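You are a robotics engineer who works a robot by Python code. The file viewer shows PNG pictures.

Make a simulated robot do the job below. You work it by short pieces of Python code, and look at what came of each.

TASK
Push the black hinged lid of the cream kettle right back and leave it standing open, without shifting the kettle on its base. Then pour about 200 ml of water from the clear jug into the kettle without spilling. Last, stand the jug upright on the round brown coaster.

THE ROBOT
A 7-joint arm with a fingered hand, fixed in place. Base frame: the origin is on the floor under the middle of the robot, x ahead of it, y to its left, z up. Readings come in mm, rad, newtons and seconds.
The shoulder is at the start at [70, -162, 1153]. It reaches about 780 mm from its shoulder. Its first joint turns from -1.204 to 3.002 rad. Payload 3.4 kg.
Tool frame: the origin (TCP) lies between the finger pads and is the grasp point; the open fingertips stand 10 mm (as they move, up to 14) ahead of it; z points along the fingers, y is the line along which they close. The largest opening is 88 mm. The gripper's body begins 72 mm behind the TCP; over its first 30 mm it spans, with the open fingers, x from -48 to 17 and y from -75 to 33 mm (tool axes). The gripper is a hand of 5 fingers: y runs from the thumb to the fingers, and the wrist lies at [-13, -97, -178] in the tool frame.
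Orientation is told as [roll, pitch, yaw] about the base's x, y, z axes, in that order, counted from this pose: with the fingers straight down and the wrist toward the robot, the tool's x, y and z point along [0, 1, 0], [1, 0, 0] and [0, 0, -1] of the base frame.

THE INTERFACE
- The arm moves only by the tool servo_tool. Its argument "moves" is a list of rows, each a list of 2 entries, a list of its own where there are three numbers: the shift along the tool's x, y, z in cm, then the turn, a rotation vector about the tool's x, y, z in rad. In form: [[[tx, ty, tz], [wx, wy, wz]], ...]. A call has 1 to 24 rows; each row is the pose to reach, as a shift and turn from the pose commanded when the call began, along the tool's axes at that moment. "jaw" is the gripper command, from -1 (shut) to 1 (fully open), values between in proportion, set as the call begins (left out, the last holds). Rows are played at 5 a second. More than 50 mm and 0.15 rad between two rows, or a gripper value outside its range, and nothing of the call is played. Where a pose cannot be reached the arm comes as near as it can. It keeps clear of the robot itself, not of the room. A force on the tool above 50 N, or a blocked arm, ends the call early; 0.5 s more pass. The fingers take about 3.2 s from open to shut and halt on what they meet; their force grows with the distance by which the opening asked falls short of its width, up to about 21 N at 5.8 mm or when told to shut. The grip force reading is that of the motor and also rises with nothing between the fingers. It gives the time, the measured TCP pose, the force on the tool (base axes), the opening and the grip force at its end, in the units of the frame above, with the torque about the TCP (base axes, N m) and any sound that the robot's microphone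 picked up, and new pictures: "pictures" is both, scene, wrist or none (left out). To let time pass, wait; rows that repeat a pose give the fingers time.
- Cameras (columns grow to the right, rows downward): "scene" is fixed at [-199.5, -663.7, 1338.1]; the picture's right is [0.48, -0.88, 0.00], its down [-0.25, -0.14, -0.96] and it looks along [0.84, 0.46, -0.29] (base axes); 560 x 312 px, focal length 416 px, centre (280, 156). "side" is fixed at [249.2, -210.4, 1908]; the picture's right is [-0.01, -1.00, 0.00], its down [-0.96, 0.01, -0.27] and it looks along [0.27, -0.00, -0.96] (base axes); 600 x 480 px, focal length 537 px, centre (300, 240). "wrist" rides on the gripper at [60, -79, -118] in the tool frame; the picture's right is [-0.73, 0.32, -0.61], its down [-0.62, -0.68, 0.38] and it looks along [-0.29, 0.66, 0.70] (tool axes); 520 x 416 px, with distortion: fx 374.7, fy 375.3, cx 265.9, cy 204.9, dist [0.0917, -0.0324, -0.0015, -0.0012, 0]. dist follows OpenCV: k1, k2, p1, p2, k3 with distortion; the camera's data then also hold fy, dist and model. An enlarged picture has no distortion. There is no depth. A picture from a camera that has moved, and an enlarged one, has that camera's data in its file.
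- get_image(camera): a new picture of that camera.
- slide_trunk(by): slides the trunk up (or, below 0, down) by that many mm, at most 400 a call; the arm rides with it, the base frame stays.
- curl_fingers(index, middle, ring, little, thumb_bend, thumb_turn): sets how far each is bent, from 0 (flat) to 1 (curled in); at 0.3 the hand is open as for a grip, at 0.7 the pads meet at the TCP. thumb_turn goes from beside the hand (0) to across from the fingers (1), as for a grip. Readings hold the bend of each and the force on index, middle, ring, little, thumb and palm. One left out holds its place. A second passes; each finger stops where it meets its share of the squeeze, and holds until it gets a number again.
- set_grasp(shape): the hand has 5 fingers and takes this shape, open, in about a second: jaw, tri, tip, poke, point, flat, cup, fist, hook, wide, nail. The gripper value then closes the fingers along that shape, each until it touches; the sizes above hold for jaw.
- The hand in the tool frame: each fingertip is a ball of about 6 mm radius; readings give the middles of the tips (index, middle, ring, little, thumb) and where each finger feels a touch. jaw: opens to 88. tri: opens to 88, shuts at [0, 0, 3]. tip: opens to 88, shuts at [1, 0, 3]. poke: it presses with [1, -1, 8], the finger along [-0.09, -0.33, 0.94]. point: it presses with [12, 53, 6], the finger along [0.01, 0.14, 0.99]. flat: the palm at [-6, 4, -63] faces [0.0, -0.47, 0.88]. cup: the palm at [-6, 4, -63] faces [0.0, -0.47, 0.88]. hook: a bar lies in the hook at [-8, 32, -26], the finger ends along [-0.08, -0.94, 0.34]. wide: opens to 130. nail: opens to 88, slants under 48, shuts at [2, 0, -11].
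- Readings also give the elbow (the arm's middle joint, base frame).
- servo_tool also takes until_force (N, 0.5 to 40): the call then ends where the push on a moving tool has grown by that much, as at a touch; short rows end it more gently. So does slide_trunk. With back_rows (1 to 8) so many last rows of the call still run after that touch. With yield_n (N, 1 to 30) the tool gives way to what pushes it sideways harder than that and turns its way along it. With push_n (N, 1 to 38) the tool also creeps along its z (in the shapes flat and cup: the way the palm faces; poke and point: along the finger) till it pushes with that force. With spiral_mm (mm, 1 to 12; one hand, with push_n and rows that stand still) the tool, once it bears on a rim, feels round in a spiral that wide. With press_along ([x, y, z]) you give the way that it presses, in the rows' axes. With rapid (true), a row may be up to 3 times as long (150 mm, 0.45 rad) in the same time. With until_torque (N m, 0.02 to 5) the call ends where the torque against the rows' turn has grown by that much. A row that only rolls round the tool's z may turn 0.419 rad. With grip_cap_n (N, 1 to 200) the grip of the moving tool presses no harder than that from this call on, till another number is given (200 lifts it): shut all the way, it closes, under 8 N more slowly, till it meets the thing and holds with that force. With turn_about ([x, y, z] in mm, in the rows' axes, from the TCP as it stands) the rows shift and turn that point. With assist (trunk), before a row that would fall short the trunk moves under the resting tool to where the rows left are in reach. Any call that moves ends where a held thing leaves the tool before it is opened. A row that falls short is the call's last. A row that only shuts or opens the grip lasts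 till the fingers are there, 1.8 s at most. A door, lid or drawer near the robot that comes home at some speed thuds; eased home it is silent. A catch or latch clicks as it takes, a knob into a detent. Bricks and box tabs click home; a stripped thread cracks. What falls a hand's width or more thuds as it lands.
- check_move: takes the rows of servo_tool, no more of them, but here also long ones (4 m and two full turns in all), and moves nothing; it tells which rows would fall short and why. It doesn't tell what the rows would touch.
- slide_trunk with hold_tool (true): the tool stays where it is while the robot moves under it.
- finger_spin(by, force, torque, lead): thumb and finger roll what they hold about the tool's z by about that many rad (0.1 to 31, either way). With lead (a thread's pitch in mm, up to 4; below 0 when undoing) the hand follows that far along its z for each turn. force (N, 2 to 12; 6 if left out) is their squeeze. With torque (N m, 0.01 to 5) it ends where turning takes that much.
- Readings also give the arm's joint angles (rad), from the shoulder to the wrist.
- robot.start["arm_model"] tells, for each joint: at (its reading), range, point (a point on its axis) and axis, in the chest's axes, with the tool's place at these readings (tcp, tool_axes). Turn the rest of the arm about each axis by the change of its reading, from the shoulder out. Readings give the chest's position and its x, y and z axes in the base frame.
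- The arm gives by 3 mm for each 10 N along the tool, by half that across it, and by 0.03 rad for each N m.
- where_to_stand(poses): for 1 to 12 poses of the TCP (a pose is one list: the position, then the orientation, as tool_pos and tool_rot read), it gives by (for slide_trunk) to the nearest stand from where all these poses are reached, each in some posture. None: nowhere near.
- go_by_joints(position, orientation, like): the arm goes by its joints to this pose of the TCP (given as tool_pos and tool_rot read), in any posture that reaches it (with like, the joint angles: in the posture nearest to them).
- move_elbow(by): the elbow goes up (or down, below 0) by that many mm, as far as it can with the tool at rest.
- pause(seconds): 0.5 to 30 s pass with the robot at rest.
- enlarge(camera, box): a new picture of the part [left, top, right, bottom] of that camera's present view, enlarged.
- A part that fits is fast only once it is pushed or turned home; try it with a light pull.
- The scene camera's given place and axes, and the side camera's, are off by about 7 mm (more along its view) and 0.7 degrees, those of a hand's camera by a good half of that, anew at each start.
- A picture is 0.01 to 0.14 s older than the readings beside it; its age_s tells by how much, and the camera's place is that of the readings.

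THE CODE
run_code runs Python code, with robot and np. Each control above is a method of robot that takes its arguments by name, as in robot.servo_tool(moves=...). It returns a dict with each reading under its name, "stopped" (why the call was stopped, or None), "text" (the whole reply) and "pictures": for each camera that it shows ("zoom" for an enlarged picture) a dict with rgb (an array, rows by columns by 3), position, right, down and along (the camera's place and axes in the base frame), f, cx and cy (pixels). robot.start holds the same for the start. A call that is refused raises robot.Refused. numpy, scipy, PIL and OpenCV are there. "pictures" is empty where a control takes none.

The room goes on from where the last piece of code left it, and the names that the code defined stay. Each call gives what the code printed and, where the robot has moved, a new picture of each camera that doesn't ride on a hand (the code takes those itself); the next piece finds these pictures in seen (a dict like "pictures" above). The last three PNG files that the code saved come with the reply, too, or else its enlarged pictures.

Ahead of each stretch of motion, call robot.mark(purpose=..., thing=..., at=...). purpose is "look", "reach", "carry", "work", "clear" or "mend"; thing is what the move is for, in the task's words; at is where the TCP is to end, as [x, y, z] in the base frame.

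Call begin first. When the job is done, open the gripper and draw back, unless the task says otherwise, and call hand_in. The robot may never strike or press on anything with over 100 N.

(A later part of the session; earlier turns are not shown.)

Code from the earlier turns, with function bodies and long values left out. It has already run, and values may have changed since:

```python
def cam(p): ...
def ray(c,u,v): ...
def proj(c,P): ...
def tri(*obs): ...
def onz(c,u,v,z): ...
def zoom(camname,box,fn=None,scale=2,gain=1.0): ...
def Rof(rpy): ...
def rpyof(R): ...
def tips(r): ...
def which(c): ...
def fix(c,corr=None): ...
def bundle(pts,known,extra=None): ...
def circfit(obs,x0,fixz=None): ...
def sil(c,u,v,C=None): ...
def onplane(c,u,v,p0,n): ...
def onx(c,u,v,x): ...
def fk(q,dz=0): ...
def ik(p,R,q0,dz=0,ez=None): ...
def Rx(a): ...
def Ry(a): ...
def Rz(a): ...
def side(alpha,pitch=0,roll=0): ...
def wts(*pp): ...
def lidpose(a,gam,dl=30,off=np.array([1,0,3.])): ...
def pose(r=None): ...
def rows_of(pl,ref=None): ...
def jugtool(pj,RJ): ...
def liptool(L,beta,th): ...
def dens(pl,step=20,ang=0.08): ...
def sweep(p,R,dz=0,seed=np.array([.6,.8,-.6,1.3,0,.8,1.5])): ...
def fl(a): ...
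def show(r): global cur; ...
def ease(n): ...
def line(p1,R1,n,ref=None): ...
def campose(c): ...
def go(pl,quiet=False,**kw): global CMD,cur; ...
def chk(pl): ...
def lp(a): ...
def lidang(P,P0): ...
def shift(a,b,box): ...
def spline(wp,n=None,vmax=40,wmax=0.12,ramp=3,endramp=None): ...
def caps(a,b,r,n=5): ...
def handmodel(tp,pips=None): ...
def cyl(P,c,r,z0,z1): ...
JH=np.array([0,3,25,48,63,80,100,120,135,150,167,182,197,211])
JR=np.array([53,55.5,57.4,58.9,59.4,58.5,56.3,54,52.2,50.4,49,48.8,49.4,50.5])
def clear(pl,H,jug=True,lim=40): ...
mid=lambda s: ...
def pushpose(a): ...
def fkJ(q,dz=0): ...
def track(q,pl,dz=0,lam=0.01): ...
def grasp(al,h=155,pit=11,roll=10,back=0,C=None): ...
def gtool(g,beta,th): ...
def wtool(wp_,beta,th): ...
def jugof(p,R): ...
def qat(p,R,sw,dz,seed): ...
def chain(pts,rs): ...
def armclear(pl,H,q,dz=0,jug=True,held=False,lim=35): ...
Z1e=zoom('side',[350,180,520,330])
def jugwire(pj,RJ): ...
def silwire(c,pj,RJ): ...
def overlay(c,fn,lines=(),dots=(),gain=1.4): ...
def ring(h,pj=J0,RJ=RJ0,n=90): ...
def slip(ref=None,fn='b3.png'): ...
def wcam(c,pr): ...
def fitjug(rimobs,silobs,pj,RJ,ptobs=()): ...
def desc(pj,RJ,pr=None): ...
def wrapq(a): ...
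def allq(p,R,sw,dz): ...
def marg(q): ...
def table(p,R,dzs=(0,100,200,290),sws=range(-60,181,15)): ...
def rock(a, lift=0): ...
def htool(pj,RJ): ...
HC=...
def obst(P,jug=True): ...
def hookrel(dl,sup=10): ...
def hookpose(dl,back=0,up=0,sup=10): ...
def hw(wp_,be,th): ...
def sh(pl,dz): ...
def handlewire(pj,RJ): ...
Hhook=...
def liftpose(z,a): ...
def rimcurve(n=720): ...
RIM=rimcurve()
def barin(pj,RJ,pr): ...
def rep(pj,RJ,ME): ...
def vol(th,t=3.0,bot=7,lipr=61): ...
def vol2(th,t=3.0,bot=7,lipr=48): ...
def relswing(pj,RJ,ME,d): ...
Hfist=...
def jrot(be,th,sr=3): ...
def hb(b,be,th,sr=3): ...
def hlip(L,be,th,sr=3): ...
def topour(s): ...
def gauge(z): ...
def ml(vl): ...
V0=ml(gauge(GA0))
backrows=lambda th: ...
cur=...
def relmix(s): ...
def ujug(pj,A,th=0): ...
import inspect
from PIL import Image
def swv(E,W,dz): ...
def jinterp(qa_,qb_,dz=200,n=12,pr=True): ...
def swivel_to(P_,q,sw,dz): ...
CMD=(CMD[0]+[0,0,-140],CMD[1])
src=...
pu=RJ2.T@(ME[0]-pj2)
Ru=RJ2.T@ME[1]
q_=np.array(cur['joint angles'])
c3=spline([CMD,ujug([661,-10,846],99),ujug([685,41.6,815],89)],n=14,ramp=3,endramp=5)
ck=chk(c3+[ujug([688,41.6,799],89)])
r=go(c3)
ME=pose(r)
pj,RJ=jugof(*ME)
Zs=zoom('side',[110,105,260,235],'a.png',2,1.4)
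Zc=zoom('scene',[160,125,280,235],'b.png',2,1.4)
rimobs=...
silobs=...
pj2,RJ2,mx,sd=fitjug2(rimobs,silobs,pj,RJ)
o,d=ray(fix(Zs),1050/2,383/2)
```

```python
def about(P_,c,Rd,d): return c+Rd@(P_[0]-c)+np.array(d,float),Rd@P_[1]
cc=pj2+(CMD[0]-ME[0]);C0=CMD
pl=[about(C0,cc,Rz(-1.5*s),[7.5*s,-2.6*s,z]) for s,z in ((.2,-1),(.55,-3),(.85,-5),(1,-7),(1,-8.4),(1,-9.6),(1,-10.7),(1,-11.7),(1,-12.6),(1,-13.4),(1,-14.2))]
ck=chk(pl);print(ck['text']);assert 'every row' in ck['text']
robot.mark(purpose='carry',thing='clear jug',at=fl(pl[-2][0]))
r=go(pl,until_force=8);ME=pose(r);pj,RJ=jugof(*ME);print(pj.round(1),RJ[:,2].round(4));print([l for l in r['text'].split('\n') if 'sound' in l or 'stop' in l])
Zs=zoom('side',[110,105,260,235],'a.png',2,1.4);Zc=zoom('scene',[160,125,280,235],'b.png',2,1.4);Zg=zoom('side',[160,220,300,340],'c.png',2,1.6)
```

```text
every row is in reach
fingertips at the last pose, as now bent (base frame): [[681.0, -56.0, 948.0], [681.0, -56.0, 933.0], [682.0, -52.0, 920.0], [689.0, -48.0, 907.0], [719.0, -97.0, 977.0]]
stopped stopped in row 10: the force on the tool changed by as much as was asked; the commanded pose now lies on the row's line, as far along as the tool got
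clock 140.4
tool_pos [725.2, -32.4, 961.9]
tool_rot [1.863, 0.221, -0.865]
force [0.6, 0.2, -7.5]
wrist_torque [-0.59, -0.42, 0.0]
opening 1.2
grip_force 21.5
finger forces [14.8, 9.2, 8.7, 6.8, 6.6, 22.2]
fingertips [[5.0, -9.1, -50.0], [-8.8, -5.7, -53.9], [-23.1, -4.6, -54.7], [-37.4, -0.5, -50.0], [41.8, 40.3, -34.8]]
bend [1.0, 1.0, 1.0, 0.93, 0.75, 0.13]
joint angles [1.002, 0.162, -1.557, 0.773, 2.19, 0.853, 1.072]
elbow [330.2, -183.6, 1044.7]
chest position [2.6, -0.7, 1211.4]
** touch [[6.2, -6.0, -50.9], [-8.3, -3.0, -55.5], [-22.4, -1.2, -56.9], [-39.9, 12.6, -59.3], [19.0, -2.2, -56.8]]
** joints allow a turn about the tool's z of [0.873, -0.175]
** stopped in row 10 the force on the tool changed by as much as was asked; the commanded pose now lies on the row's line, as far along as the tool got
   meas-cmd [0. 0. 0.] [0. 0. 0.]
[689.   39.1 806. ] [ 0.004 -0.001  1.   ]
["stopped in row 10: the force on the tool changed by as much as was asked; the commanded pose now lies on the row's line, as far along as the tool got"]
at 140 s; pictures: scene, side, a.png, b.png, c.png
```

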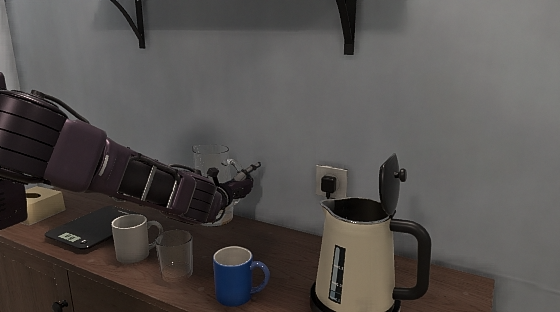

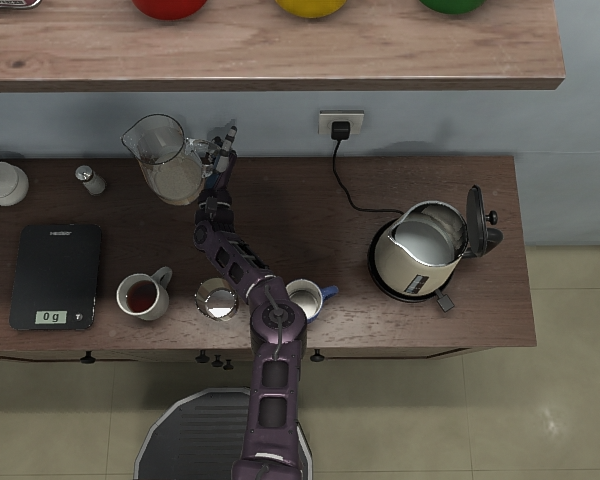

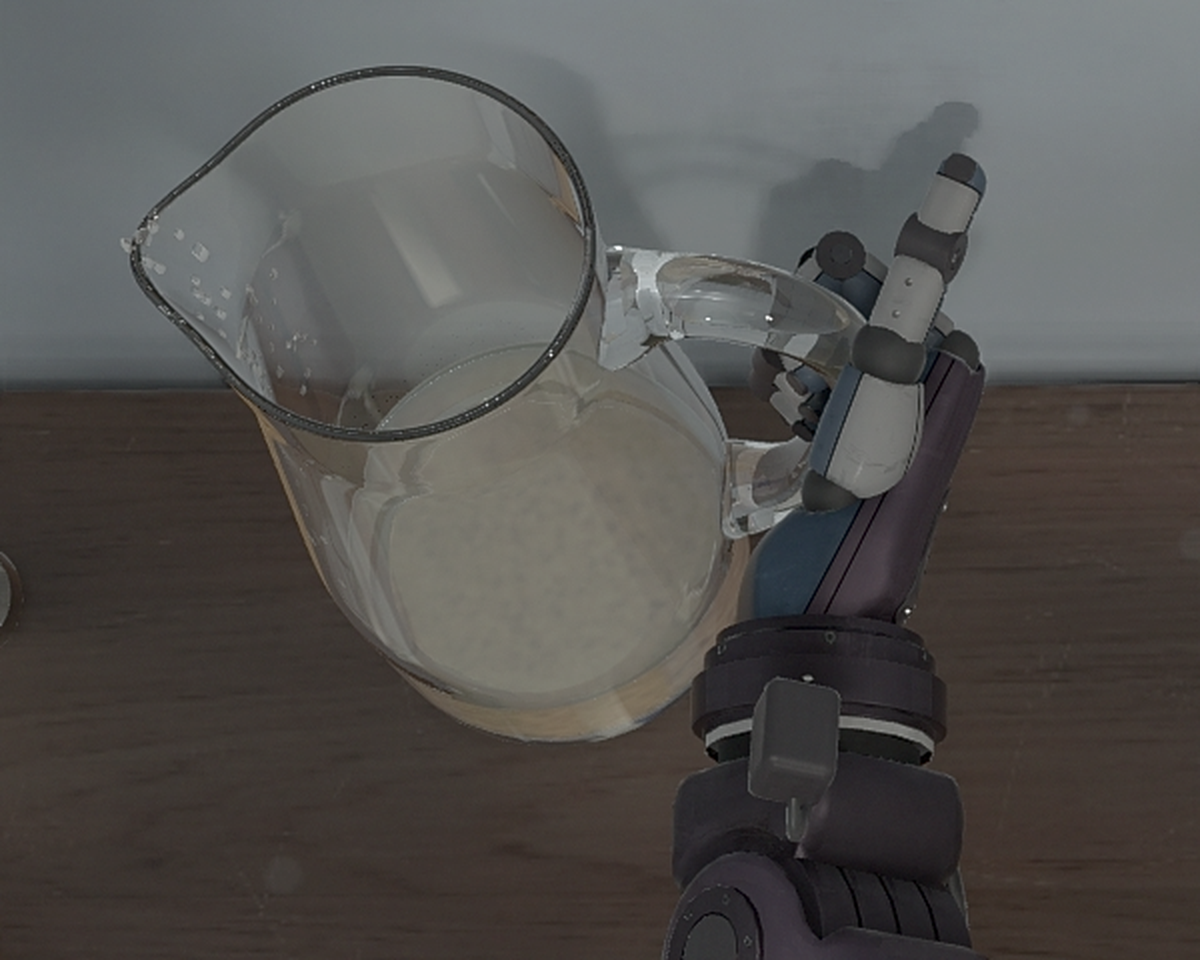

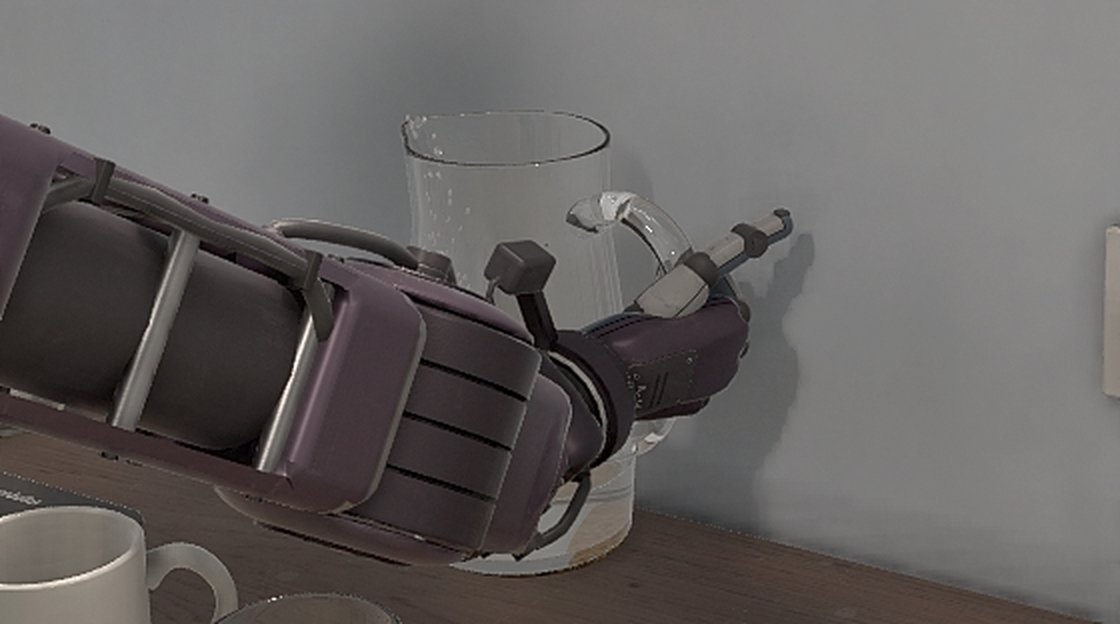

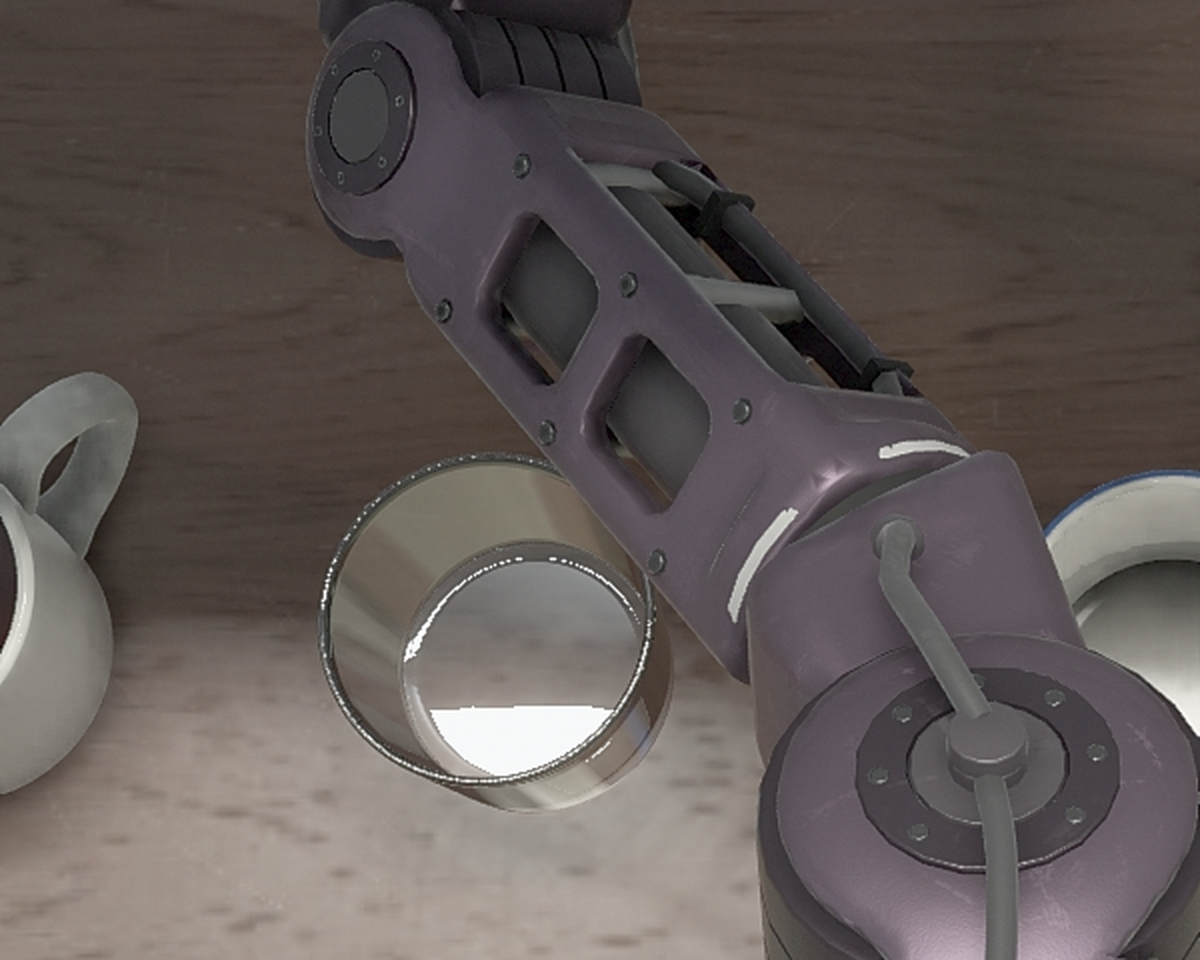

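```python
rimobs=[(Zs,[(405,70),(320,84),(245,133),(185,186),(136,250),(160,312),(225,375),(300,424),(378,437),(465,417),(552,352),(590,250),(570,165),(500,96)]),
        (Zc,[(520,111),(460,114),(580,117),(608,137),(575,156),(495,164),(440,160),(413,152)])]
silobs=[(Zs,[(258,420),(290,502),(325,585),(365,645),(420,698),(490,735),(560,743),(630,728),(685,690),(712,388)]),
        (Zc,[(406,175),(410,225),(611,180),(618,280),(635,480),(632,525),(605,556),(560,571),(510,576),(470,571)])]
pJ,RJf,mx,sd=fitjug2(rimobs,silobs,pj,RJ);print(pJ.round(1),round(mx,2),round(sd,2),'axis',RJf[:,2].round(4),'az',np.degrees(np.arctan2(RJf[1,0],RJf[0,0])).round(1))
print(HC)
Wk=ME[0]+Hhook[:,:3]@ME[1].T;Wf=ME[0]+Hfist[:,:3]@ME[1].T
for i in range(len(Hhook)): print(i,Hhook[i].round(),Wk[i].round(),'|',Wf[i].round())
print(handlewire(pJ,RJf)[0][::3].round())
```

```text
[689.1  41.2 804.6] 2.23 0.89 axis [ 0.001 -0.007  1.   ] az 89.3
[(52, 182), (62, 184), (75, 184.5), (90.5, 176), (101.5, 158), (104.5, 146), (105, 135), (104, 122), (101, 109), (97, 97), (91.5, 85), (77, 68), (64, 60)]
0 [ 10.  26. -67.  11.] [689. -94. 947.] | [689. -94. 947.]
1 [  8.  10. -76.  11.] [673. -86. 946.] | [673. -86. 946.]
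2 [  6.  -6. -84.  11.] [656. -78. 945.] | [656. -78. 945.]
3 [  3. -22. -93.  11.] [639. -71. 944.] | [639. -71. 944.]
4 [   1.  -38. -102.   11.] [623. -63. 942.] | [623. -63. 942.]
5 [ -8.  30. -67.  11.] [693. -90. 929.] | [693. -90. 929.]
6 [ -8.  13. -76.  11.] [676. -83. 930.] | [676. -83. 930.]
7 [ -9.  -4. -84.  11.] [658. -75. 931.] | [658. -75. 931.]
8 [ -9. -21. -93.  11.] [641. -67. 932.] | [641. -67. 932.]
9 [ -10.  -38. -102.   11.] [623. -59. 932.] | [623. -59. 932.]
10 [-24.  28. -69.  11.] [692. -84. 914.] | [692. -84. 914.]
11 [-23.  12. -77.  11.] [675. -77. 916.] | [675. -77. 916.]
12 [-22.  -5. -86.  11.] [658. -70. 919.] | [658. -70. 919.]
13 [-21. -22. -94.  11.] [641. -63. 921.] | [641. -63. 921.]
14 [ -19.  -38. -102.   11.] [624. -56. 923.] | [624. -56. 923.]
15 [-39.  22. -74.  11.] [685. -78. 900.] | [685. -78. 900.]
16 [-36.   7. -81.  11.] [670. -71. 904.] | [670. -71. 904.]
17 [-34.  -8. -88.  11.] [655. -65. 907.] | [655. -65. 907.]
18 [-31. -23. -95.  11.] [640. -59. 911.] | [640. -59. 911.]
19 [ -28.  -38. -102.   11.] [625. -53. 915.] | [625. -53. 915.]
20 [ -13.  -52. -118.   35.] [603. -57. 928.] | [603. -57. 928.]
21 [ -13.  -67. -138.   35.] [578. -57. 926.] | [578. -57. 926.]
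22 [ -13.  -82. -158.   35.] [553. -58. 923.] | [553. -58. 923.]
23 [ -13.  -97. -178.   35.] [528. -58. 921.] | [528. -58. 921.]
24 [  63.  -87. -126.   21.] [ 568.  -62. 1004.] | [ 568.  -62. 1004.]
25 [  63.  -87. -126.    9.] [ 568.  -62. 1004.] | [ 568.  -62. 1004.]
26 [  50.  -80. -126.    9.] [573. -62. 991.] | [573. -62. 991.]
27 [  36.  -74. -126.    9.] [579. -62. 977.] | [579. -62. 977.]
28 [  23.  -67. -125.    9.] [585. -63. 963.] | [585. -63. 963.]
29 [  10.  -60. -125.    9.] [590. -63. 949.] | [590. -63. 949.]
30 [ 10.  25. -67.   8.] [689. -93. 947.] | [689. -93. 947.]
31 [  9.  34. -58.   8.] [701. -94. 947.] | [697. -84. 950.]
32 [  9.  43. -50.   8.] [713. -96. 947.] | [705. -76. 953.]
33 [  8.  52. -41.   8.] [726. -97. 946.] | [713. -67. 955.]
34 [  8.  52. -41.   7.] [726. -97. 946.] | [713. -67. 955.]
35 [  8.  49. -34.   7.] [730. -91. 949.] | [708. -63. 956.]
36 [  8.  47. -26.   7.] [734. -85. 952.] | [703. -59. 957.]
37 [  8.  44. -19.   7.] [738. -79. 954.] | [698. -55. 958.]
38 [  8.  44. -19.   6.] [738. -79. 954.] | [698. -55. 958.]
39 [  8.  39. -17.   6.] [737. -74. 956.] | [693. -55. 957.]
40 [  8.  35. -14.   6.] [735. -69. 957.] | [689. -55. 956.]
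41 [  8.  30. -12.   6.] [734. -64. 959.] | [684. -56. 955.]
42 [ -8.  30. -69.   8.] [692. -91. 928.] | [692. -91. 928.]
43 [ -8.  38. -59.   8.] [704. -92. 929.] | [701. -83. 932.]
44 [ -8.  47. -50.   8.] [717. -93. 930.] | [710. -75. 936.]
45 [ -8.  55. -40.   8.] [730. -93. 931.] | [719. -66. 940.]
46 [ -8.  55. -40.   7.] [730. -93. 931.] | [719. -66. 940.]
47 [ -8.  53. -32.   7.] [735. -87. 934.] | [712. -61. 941.]
48 [ -9.  50. -23.   7.] [740. -80. 936.] | [705. -56. 942.]
49 [ -9.  48. -15.   7.] [745. -74. 939.] | [698. -51. 943.]
50 [ -9.  48. -15.   6.] [745. -74. 939.] | [698. -51. 943.]
51 [ -9.  43. -12.   6.] [744. -69. 941.] | [693. -53. 942.]
52 [ -9.  39. -10.   6.] [743. -64. 942.] | [688. -55. 941.]
53 [-9. 34. -7.  6.] [742. -59. 944.] | [683. -57. 939.]
54 [-24.  28. -71.   8.] [690. -86. 913.] | [690. -86. 913.]
55 [-24.  37. -61.   8.] [703. -86. 914.] | [700. -77. 917.]
56 [-24.  45. -52.   8.] [716. -87. 915.] | [709. -69. 921.]
57 [-24.  54. -42.   8.] [729. -88. 916.] | [718. -61. 925.]
58 [-24.  54. -42.   7.] [729. -88. 916.] | [718. -61. 925.]
59 [-24.  51. -34.   7.] [733. -82. 919.] | [712. -57. 926.]
60 [-23.  48. -26.   7.] [738. -75. 922.] | [706. -52. 928.]
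61 [-23.  45. -18.   7.] [742. -68. 925.] | [699. -48. 929.]
62 [-23.  45. -18.   6.] [742. -68. 925.] | [699. -48. 929.]
63 [-23.  40. -16.   6.] [740. -63. 927.] | [694. -49. 928.]
64 [-23.  35. -14.   6.] [738. -58. 929.] | [689. -50. 927.]
65 [-23.  30. -12.   6.] [737. -54. 930.] | [684. -52. 926.]
66 [-39.  22. -76.   8.] [684. -79. 899.] | [684. -79. 899.]
67 [-39.  29. -67.   8.] [695. -79. 900.] | [693. -74. 902.]
68 [-39.  36. -59.   8.] [706. -79. 901.] | [703. -69. 905.]
69 [-39.  43. -50.   8.] [717. -79. 902.] | [712. -64. 907.]
70 [-39.  43. -50.   7.] [717. -79. 902.] | [712. -64. 907.]
71 [-39.  40. -43.   7.] [721. -74. 904.] | [710. -58. 910.]
72 [-40.  38. -37.   7.] [724. -68. 906.] | [708. -53. 912.]
73 [-40.  35. -30.   7.] [728. -62. 908.] | [706. -47. 914.]
74 [-40.  35. -30.   6.] [728. -62. 908.] | [706. -47. 914.]
75 [-40.  31. -28.   6.] [726. -57. 910.] | [701. -46. 914.]
76 [-40.  26. -26.   6.] [725. -53. 911.] | [697. -46. 914.]
77 [-40.  22. -25.   6.] [723. -49. 913.] | [692. -45. 915.]
78 [ 15. -22. -80.  13.] [648. -67. 958.] | [648. -67. 958.]
79 [ 21. -14. -73.  13.] [658. -71. 964.] | [658. -71. 964.]
80 [ 27.  -6. -66.  13.] [668. -75. 970.] | [668. -75. 970.]
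81 [ 33.   2. -59.  13.] [678. -79. 976.] | [678. -79. 976.]
82 [ 33.   2. -59.   9.] [678. -79. 976.] | [678. -79. 976.]
83 [ 36.  11. -54.   9.] [687. -84. 978.] | [687. -84. 978.]
84 [ 38.  19. -50.   9.] [696. -89. 980.] | [696. -89. 980.]
85 [ 41.  28. -45.   9.] [705. -93. 981.] | [705. -93. 981.]
86 [ 41.  28. -45.   8.] [705. -93. 981.] | [705. -93. 981.]
87 [ 41.  33. -42.   8.] [710. -95. 981.] | [710. -95. 981.]
88 [ 41.  38. -39.   8.] [716. -97. 981.] | [716. -97. 981.]
89 [ 41.  42. -36.   8.] [721. -99. 981.] | [721. -99. 981.]
[[689. -12. 986.]
 [688. -25. 989.]
 [688. -39. 988.]
 [688. -50. 980.]
 [688. -58. 969.]
 [688. -63. 957.]
 [688. -65. 943.]
 [688. -64. 930.]
 [688. -62. 917.]
 [688. -58. 904.]
 [688. -52. 891.]
 [688. -45. 880.]
 [688. -35. 871.]
 [688. -23. 864.]]
at 140 s; pictures: none, as the robot has not moved
```

```python
C0=CMD
endp=C0[0]+[-110,-95,150]
robot.mark(purpose='clear',thing='clear jug',at=fl(endp))
D=[(0,0,-1),(0,0,-1.8),(0,0,-2),(0,-.3,-2),(0,-.7,-2),(-.2,-1.2,-2),(-.5,-1.8,-1.8),(-1,-2.5,-1.5),(-1.5,-3.3,-1),(-2,-4.2,-.5),(-2.5,-5,0)]
r=go([(C0[0]+np.array(d),C0[1]) for d in D],jaw=0.55,pictures='wrist');ME=pose(r)
print((ME[0]+np.array(r['fingertips'])@ME[1].T).round());print([l for l in r['text'].split('\n') if 'sound' in l or 'stop' in l])
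Image.fromarray(r['pictures']['wrist']['rgb']).resize((1040,832),Image.LANCZOS).save('c.png')
Zs2=zoom('side',[110,105,260,235],'a.png',2,1.4);Zc2=zoom('scene',[160,125,280,235],'b.png',2,1.4)
```

```text
stopped None
clock 144.4
tool_pos [724.4, -37.1, 959.4]
tool_rot [1.863, 0.214, -0.876]
force [-0.5, 0.3, 0.5]
wrist_torque [0.01, 0.01, 0.01]
opening 31.1
grip_force 0.1
finger forces [0.0, 0.0, 0.1, 0.0, 0.0, 0.1]
fingertips [[6.3, 17.8, -18.0], [-8.7, 20.4, -15.2], [-23.4, 15.5, -18.7], [-38.7, 9.8, -29.4], [41.2, 39.6, -34.3]]
bend [0.73, 0.71, 0.72, 0.75, 0.8, 0.13]
joint angles [0.995, 0.166, -1.552, 0.766, 2.176, 0.859, 1.077]
elbow [330.0, -182.8, 1041.6]
chest position [2.0, -1.0, 1211.1]
** joints allow a turn about the tool's z of [1.92, -0.175]
   meas-cmd [ 1.7  0.3 -2.5] [-0.005 -0.005 -0.011]
[[ 721.  -63.  956.]
 [ 726.  -58.  943.]
 [ 722.  -51.  929.]
 [ 711.  -48.  913.]
 [ 719. -100.  980.]]
[]
at 144 s; pictures: scene, side, c.png, a.png, b.png
```

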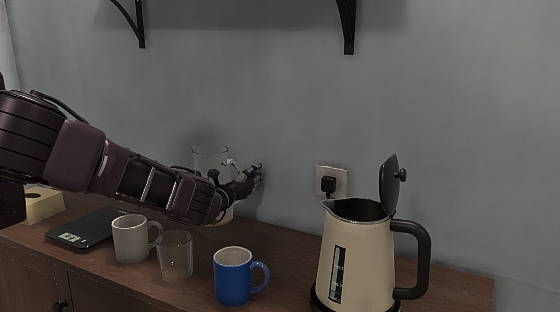

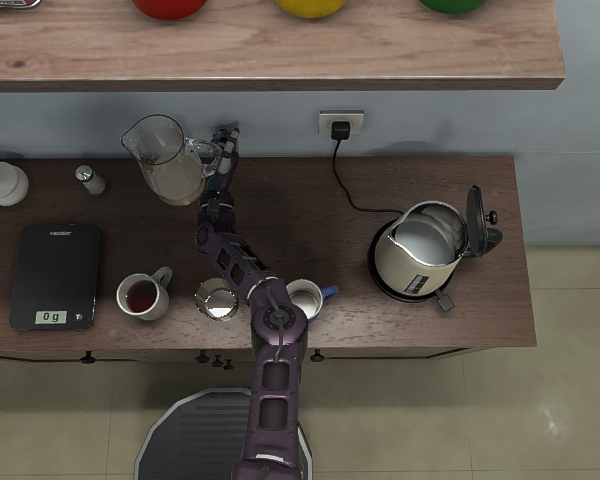

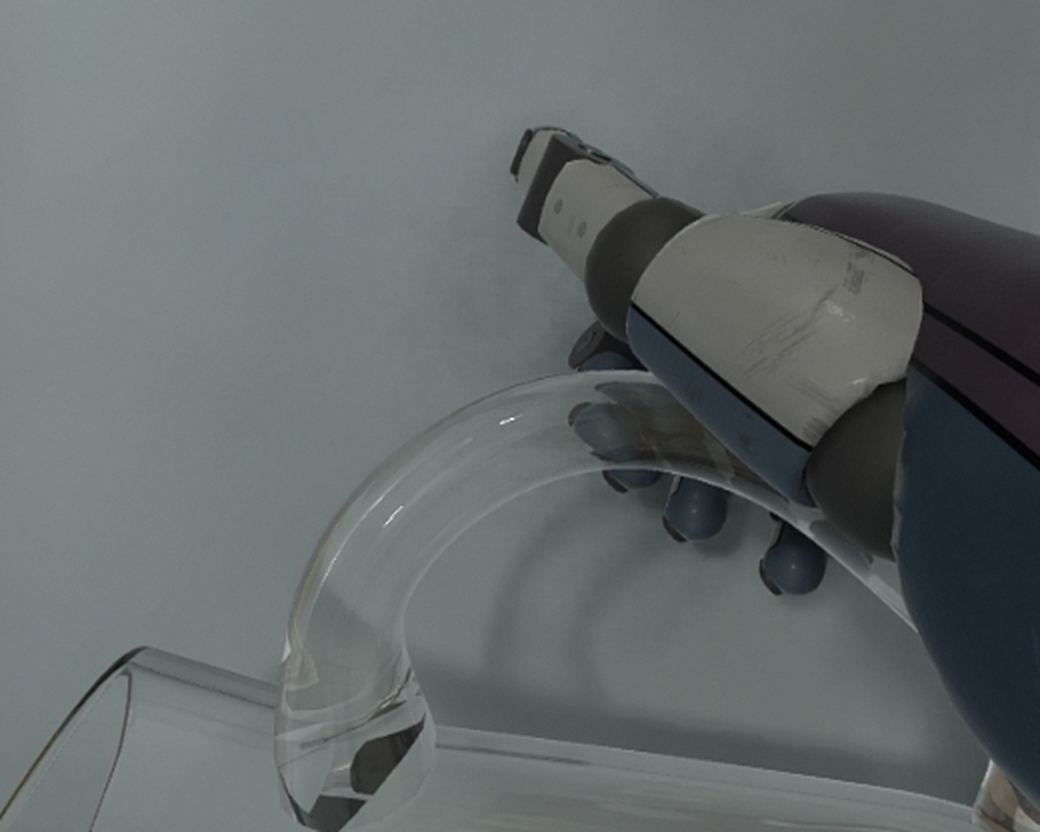

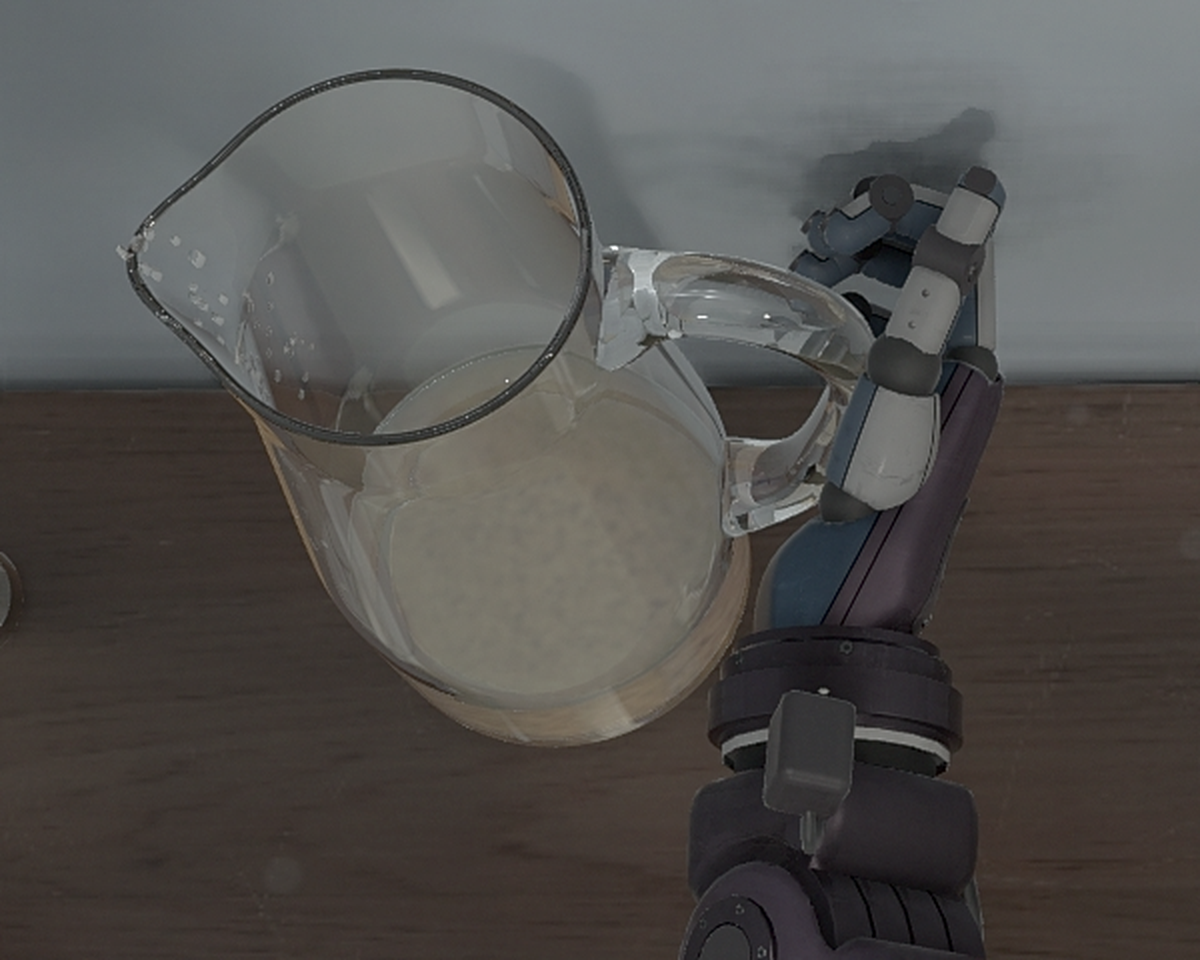

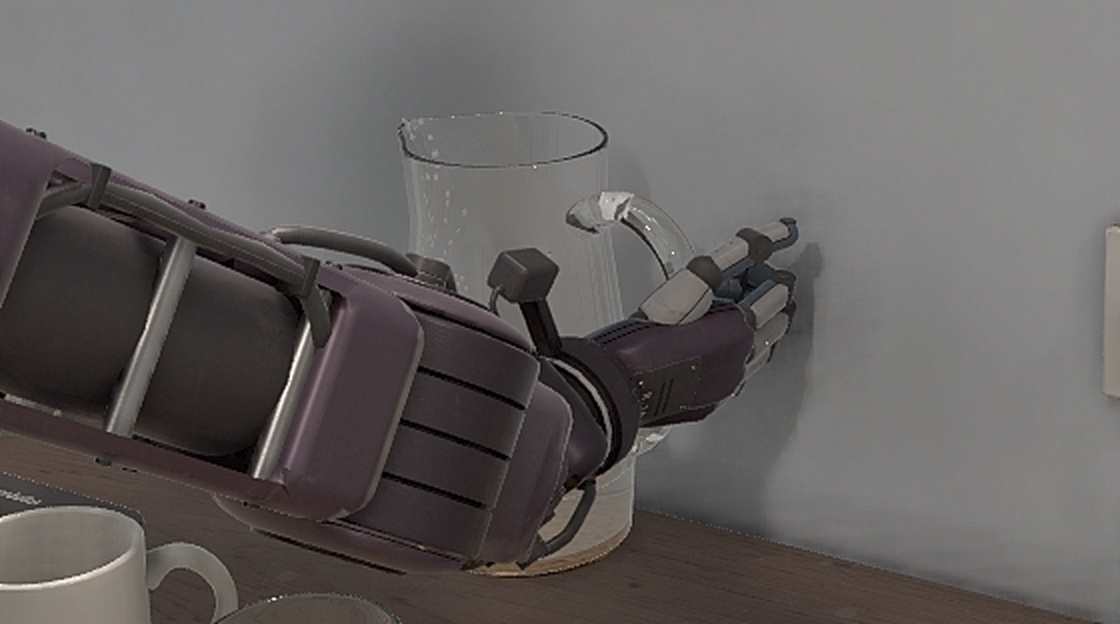

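```python
C0=CMD;q_=np.array(cur['joint angles'])
D1=[(0,-3,.5),(0,-9,1.5),(0,-18,3),(0,-29,5),(-1,-41,8),(-4,-53,12),(-9,-63,17),(-14,-70,22)]
p1=[(C0[0]+np.array(d),C0[1]) for d in D1]
endp=C0[0]+[-110,-140,170]
p2=spline([p1[-1],(C0[0]+[-52,-110,88],C0[1]),(endp,C0[1])],n=10,ramp=2,endramp=3)
J0b,RJb=np.array([688.5,41.5,803.5]),Rz(89.3);JC=J0b[:2];hd=-RJb[:,0]
Hnow=handmodel(cur['fingertips'])
armclear(p1,Hnow,q_,dz=60,jug=True,held=False,lim=40)
armclear(p1+p2,Hhook,q_,dz=60,jug=True,held=False,lim=40)
ck=chk(p1+p2);print(ck['text'])
```

```text
0 [723. -40. 962.] [ 1.    0.18 -1.55  0.78  2.18  0.85  1.09] [ 329. -190. 1045.] 0  hand{'glass': 37, 'wall': 18, 'jug': 34, 'handle': -1} arm{'glass': 19}
1 [723. -46. 963.] [ 1.    0.2  -1.55  0.8   2.18  0.84  1.09] [ 329. -196. 1046.] 0  hand{'glass': 38, 'wall': 18, 'jug': 40, 'handle': 4} arm{'glass': 21}
2 [723. -55. 965.] [ 1.    0.23 -1.55  0.83  2.18  0.84  1.09] [ 329. -204. 1047.] 0  hand{'glass': 40, 'wall': 18, 'handle': 7} arm{'glass': 24}
3 [723. -66. 967.] [ 1.    0.26 -1.55  0.86  2.18  0.84  1.09] [ 328. -214. 1048.] 0  hand{'wall': 18, 'handle': 10} arm{'glass': 28}
4 [722. -78. 970.] [ 1.01  0.3  -1.55  0.9   2.18  0.83  1.08] [ 326. -226. 1050.] 0  hand{'wall': 19, 'handle': 17} arm{'glass': 33}
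5 [719. -90. 974.] [ 1.01  0.35 -1.55  0.95  2.19  0.84  1.07] [ 324. -241. 1053.] 0  hand{'wall': 22, 'handle': 26} arm{'glass': 37}
6 [ 714. -100.  979.] [ 1.01  0.4  -1.54  1.02  2.21  0.84  1.04] [ 320. -255. 1055.] 0  hand{'wall': 27, 'handle': 33} arm{'bmug': 39}
7 [ 709. -107.  984.] [ 1.01  0.44 -1.54  1.09  2.23  0.85  1.02] [ 317. -267. 1058.] 0  hand{'wall': 32, 'handle': 38} arm{'bmug': 38}
0 [723. -40. 962.] [ 1.    0.18 -1.55  0.78  2.18  0.85  1.09] [ 329. -190. 1045.] 0  hand{'glass': 37, 'wall': 3, 'handle': 8} arm{'glass': 19}
1 [723. -46. 963.] [ 1.    0.2  -1.55  0.8   2.18  0.84  1.09] [ 329. -196. 1046.] 0  hand{'glass': 38, 'wall': 3, 'handle': 12} arm{'glass': 21}
2 [723. -55. 965.] [ 1.    0.23 -1.55  0.83  2.18  0.84  1.09] [ 329. -204. 1047.] 0  hand{'glass': 40, 'wall': 3, 'handle': 19} arm{'glass': 24}
3 [723. -66. 967.] [ 1.    0.26 -1.55  0.86  2.18  0.84  1.09] [ 328. -214. 1048.] 0  hand{'wall': 3, 'handle': 24} arm{'glass': 28}
4 [722. -78. 970.] [ 1.01  0.3  -1.55  0.9   2.18  0.83  1.08] [ 326. -226. 1050.] 0  hand{'wall': 4, 'handle': 30} arm{'glass': 33}
5 [719. -90. 974.] [ 1.01  0.35 -1.55  0.95  2.19  0.84  1.07] [ 324. -241. 1053.] 0  hand{'wall': 7, 'handle': 37} arm{'glass': 37}
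6 [ 714. -100.  979.] [ 1.01  0.4  -1.54  1.02  2.21  0.84  1.04] [ 320. -255. 1055.] 0  hand{'wall': 12} arm{'bmug': 39}
7 [ 709. -107.  984.] [ 1.01  0.44 -1.54  1.09  2.23  0.85  1.02] [ 317. -267. 1058.] 0  hand{'wall': 17} arm{'bmug': 38}
8 [ 706. -111.  989.] [ 1.01  0.46 -1.54  1.13  2.24  0.86  1.  ] [ 315. -274. 1060.] 0  hand{'wall': 19} arm{'bmug': 40}
9 [ 698. -120. 1003.] [ 1.02  0.53 -1.53  1.23  2.29  0.87  0.94] [ 310. -293. 1067.] 0  hand{'wall': 27}
10 [ 687. -132. 1023.] [ 1.04  0.61 -1.52  1.37  2.34  0.89  0.87] [ 303. -315. 1078.] 0  hand{'wall': 38}
11 [ 675. -144. 1042.] [ 1.06  0.69 -1.52  1.48  2.39  0.91  0.82] [ 294. -336. 1089.] 0 
12 [ 663. -153. 1062.] [ 1.08  0.76 -1.51  1.6   2.45  0.93  0.76] [ 286. -353. 1100.] 0 
13 [ 649. -161. 1082.] [ 1.11  0.83 -1.51  1.71  2.5   0.95  0.71] [ 276. -369. 1111.] 0 
14 [ 635. -168. 1102.] [ 1.13  0.89 -1.5   1.81  2.55  0.97  0.66] [ 266. -384. 1122.] 0 
15 [ 623. -173. 1119.] [ 1.16  0.94 -1.5   1.89  2.6   0.99  0.62] [ 258. -394. 1132.] 0 
16 [ 615. -176. 1129.] [ 1.17  0.97 -1.5   1.94  2.62  1.    0.6 ] [ 253. -400. 1137.] 0 
17 [ 613. -177. 1132.] [ 1.18  0.98 -1.49  1.95  2.63  1.    0.59] [ 251. -402. 1139.] 0 
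every row is in reach
fingertips at the last pose, as now bent (base frame): [[607.0, -203.0, 1127.0], [613.0, -197.0, 1113.0], [609.0, -191.0, 1100.0], [598.0, -187.0, 1083.0], [605.0, -240.0, 1150.0]]
at 144 s; pictures: scene, side
```

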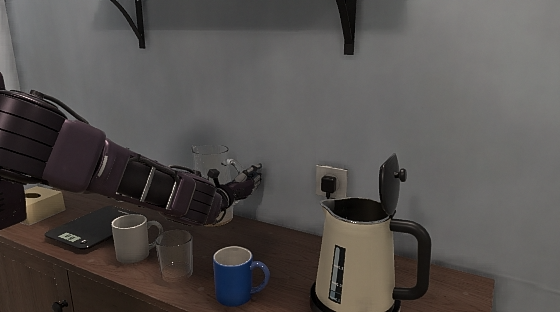

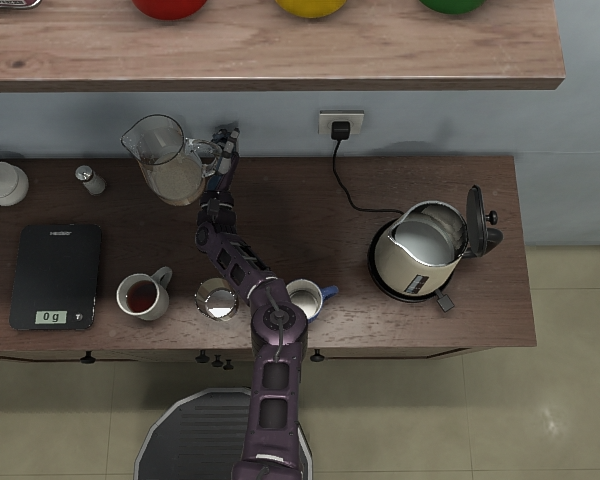

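```python
print('poured ml (gauge)',ml(gauge(zoom('scene',[292,258,385,310])))-V0)
robot.mark(purpose='clear',thing='clear jug',at=fl(endp))
r=go(p1,quiet=True);print(r['stopped'],r['force'],r['finger forces'])
assert r['stopped'] is None and np.linalg.norm(r['force'])<3
r=go(p2,jaw=1)
Za=zoom('side',[110,105,260,235],'a.png',2,1.4);Zb=zoom('side',[100,150,560,400],'b.png',2,1.5);Zk=zoom('scene',[260,140,460,312],'c.png',2,1.4)
```

```text
poured ml (gauge) 196.45040264197803
   meas-cmd [-0.9 -1.3 -0.7] [-0.005 -0.005 -0.011]
None [0.7, 0.4, 0.4] [0.1, 0.0, 0.0, 0.1, 0.0, 0.0]
stopped None
clock 148.9
tool_pos [611.8, -176.7, 1131.0]
tool_rot [1.863, 0.214, -0.876]
force [-0.1, 0.1, -0.3]
wrist_torque [0.01, -0.03, -0.01]
opening 39.8
grip_force 0.2
finger forces [0.0, 0.0, 0.1, 0.0, 0.0, 0.0]
fingertips [[7.3, 27.8, -14.7], [-9.2, 30.9, -9.3], [-23.8, 26.0, -13.2], [-40.3, 18.8, -24.7], [41.2, 39.6, -34.3]]
bend [0.6, 0.53, 0.58, 0.68, 0.8, 0.13]
joint angles [1.159, 0.972, -1.477, 1.965, 2.632, 1.026, 0.569]
elbow [252.6, -401.4, 1136.0]
chest position [1.0, -3.1, 1210.9]
** joints allow a turn about the tool's z of [0.175, -6.283]
   meas-cmd [-0.9  0.7 -0.9] [-0.005 -0.005 -0.011]
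at 149 s; pictures: scene, side, a.png, b.png, c.png
```

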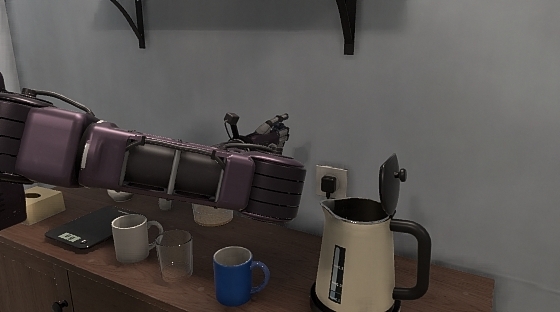

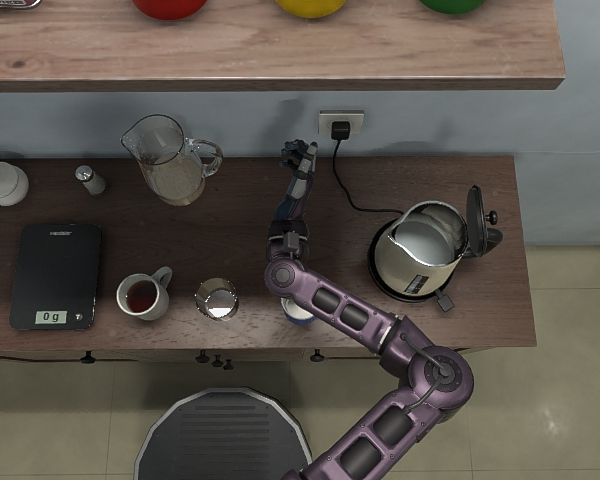

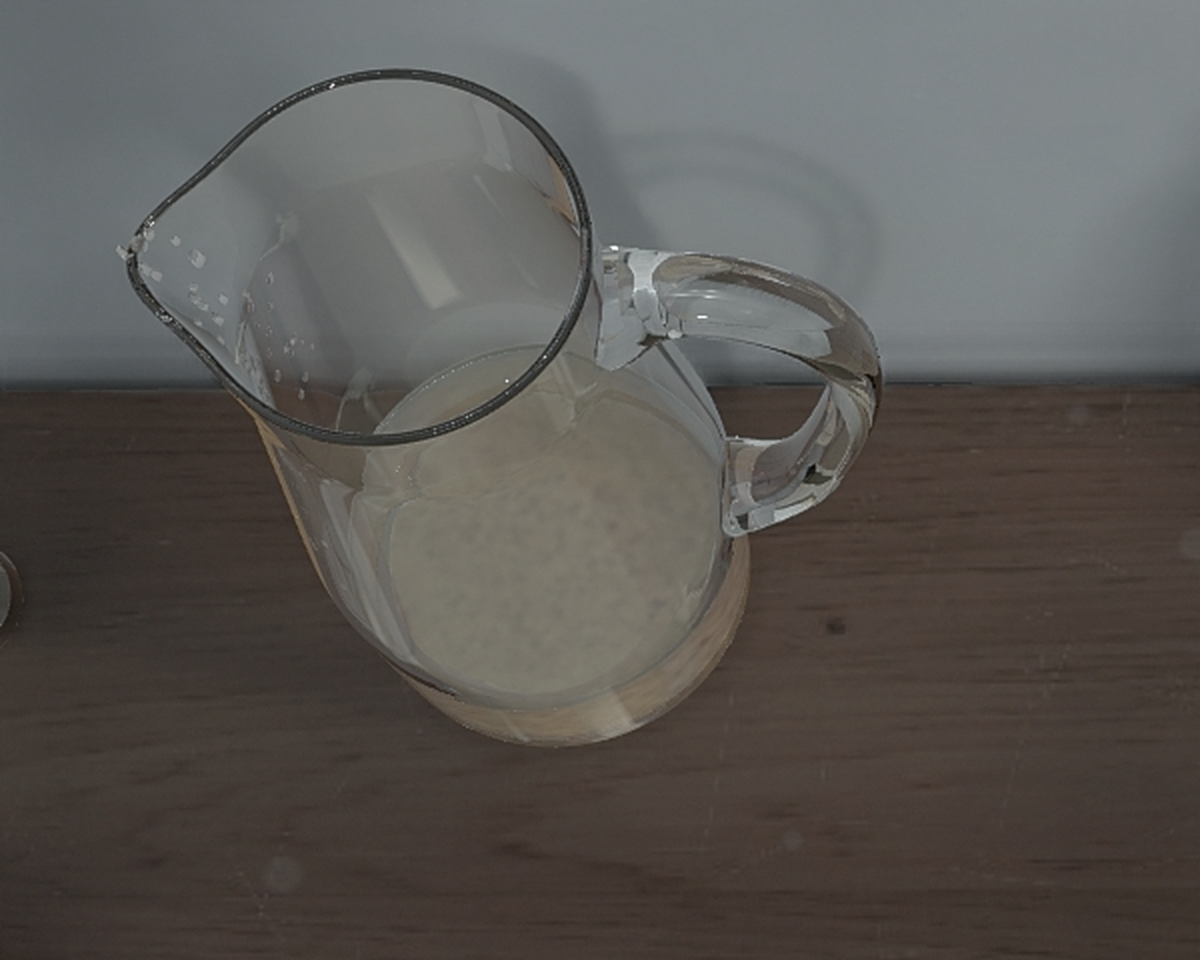

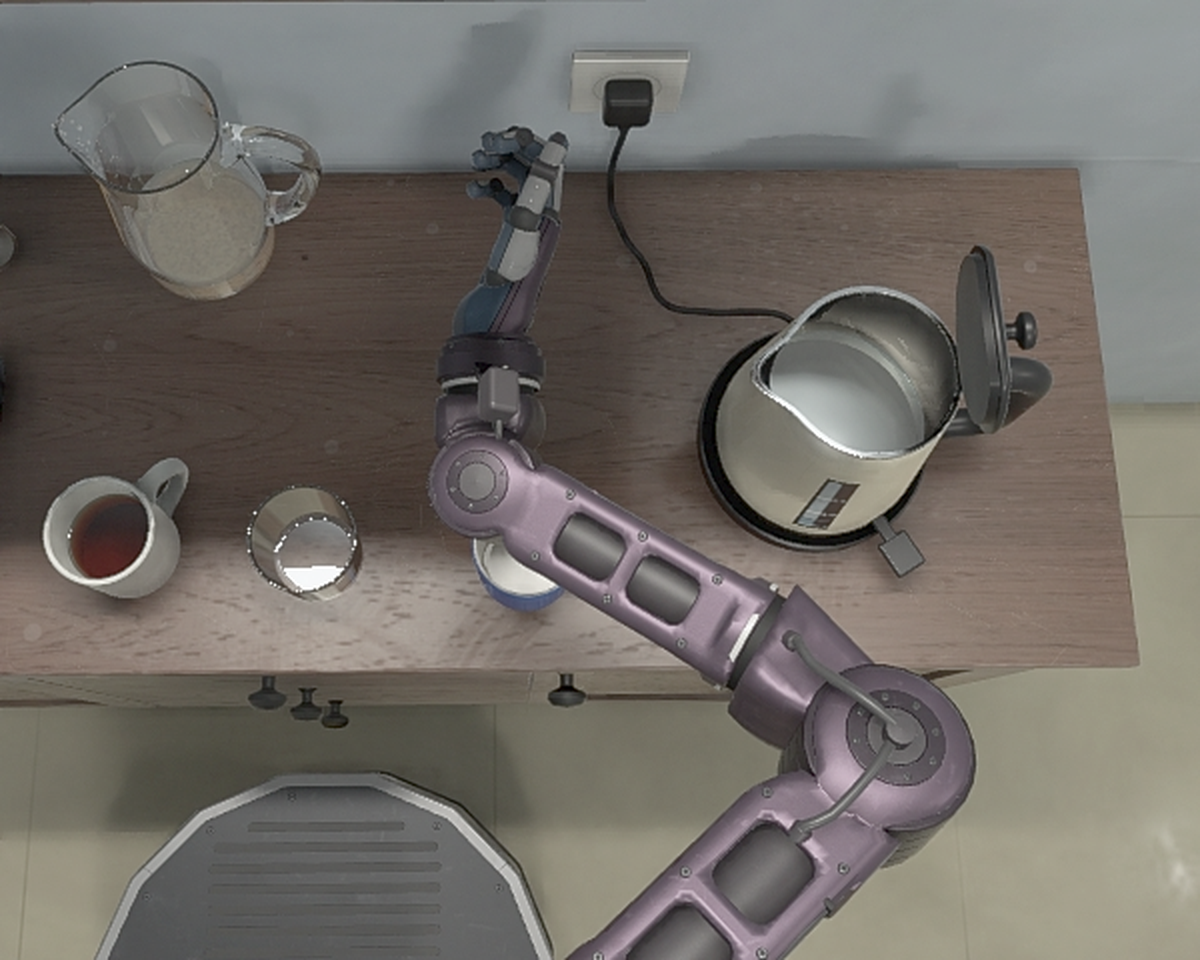

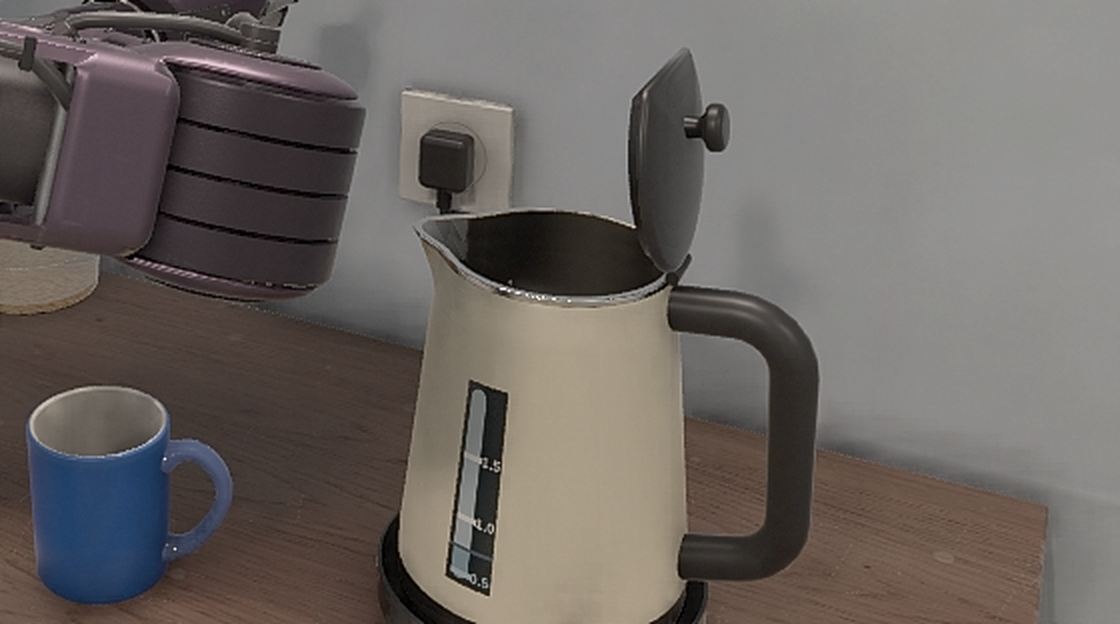

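```python
print(robot.start['pictures'].keys())
for c,fn in (('side','a.png'),('scene','b.png')):
    if c in robot.start['pictures']:
        a=robot.start['pictures'][c]['rgb'];b=robot.get_image(camera=c)['pictures'][c]['rgb']
        sl=slice(100,360) if c=='side' else slice(120,312)
        im=np.vstack([a[sl],b[sl]]);im=(255*(im/255.)**(1/1.5)).astype(np.uint8)
        Image.fromarray(im).resize((im.shape[1]*2,im.shape[0]*2),Image.LANCZOS).save(fn)
Zn=zoom('side',[350,180,520,330])
im=np.hstack([Z1e['rgb'],Zn['rgb']]);Image.fromarray((255*(im/255.)**(1/1.5)).astype(np.uint8)).save('c.png')
print('poured ml (gauge)',ml(gauge(zoom('scene',[292,258,385,310])))-V0)
```

```text
dict_keys(['scene', 'wrist', 'side'])
poured ml (gauge) 196.38850854713473
at 149 s; pictures: a.png, b.png, c.png
```

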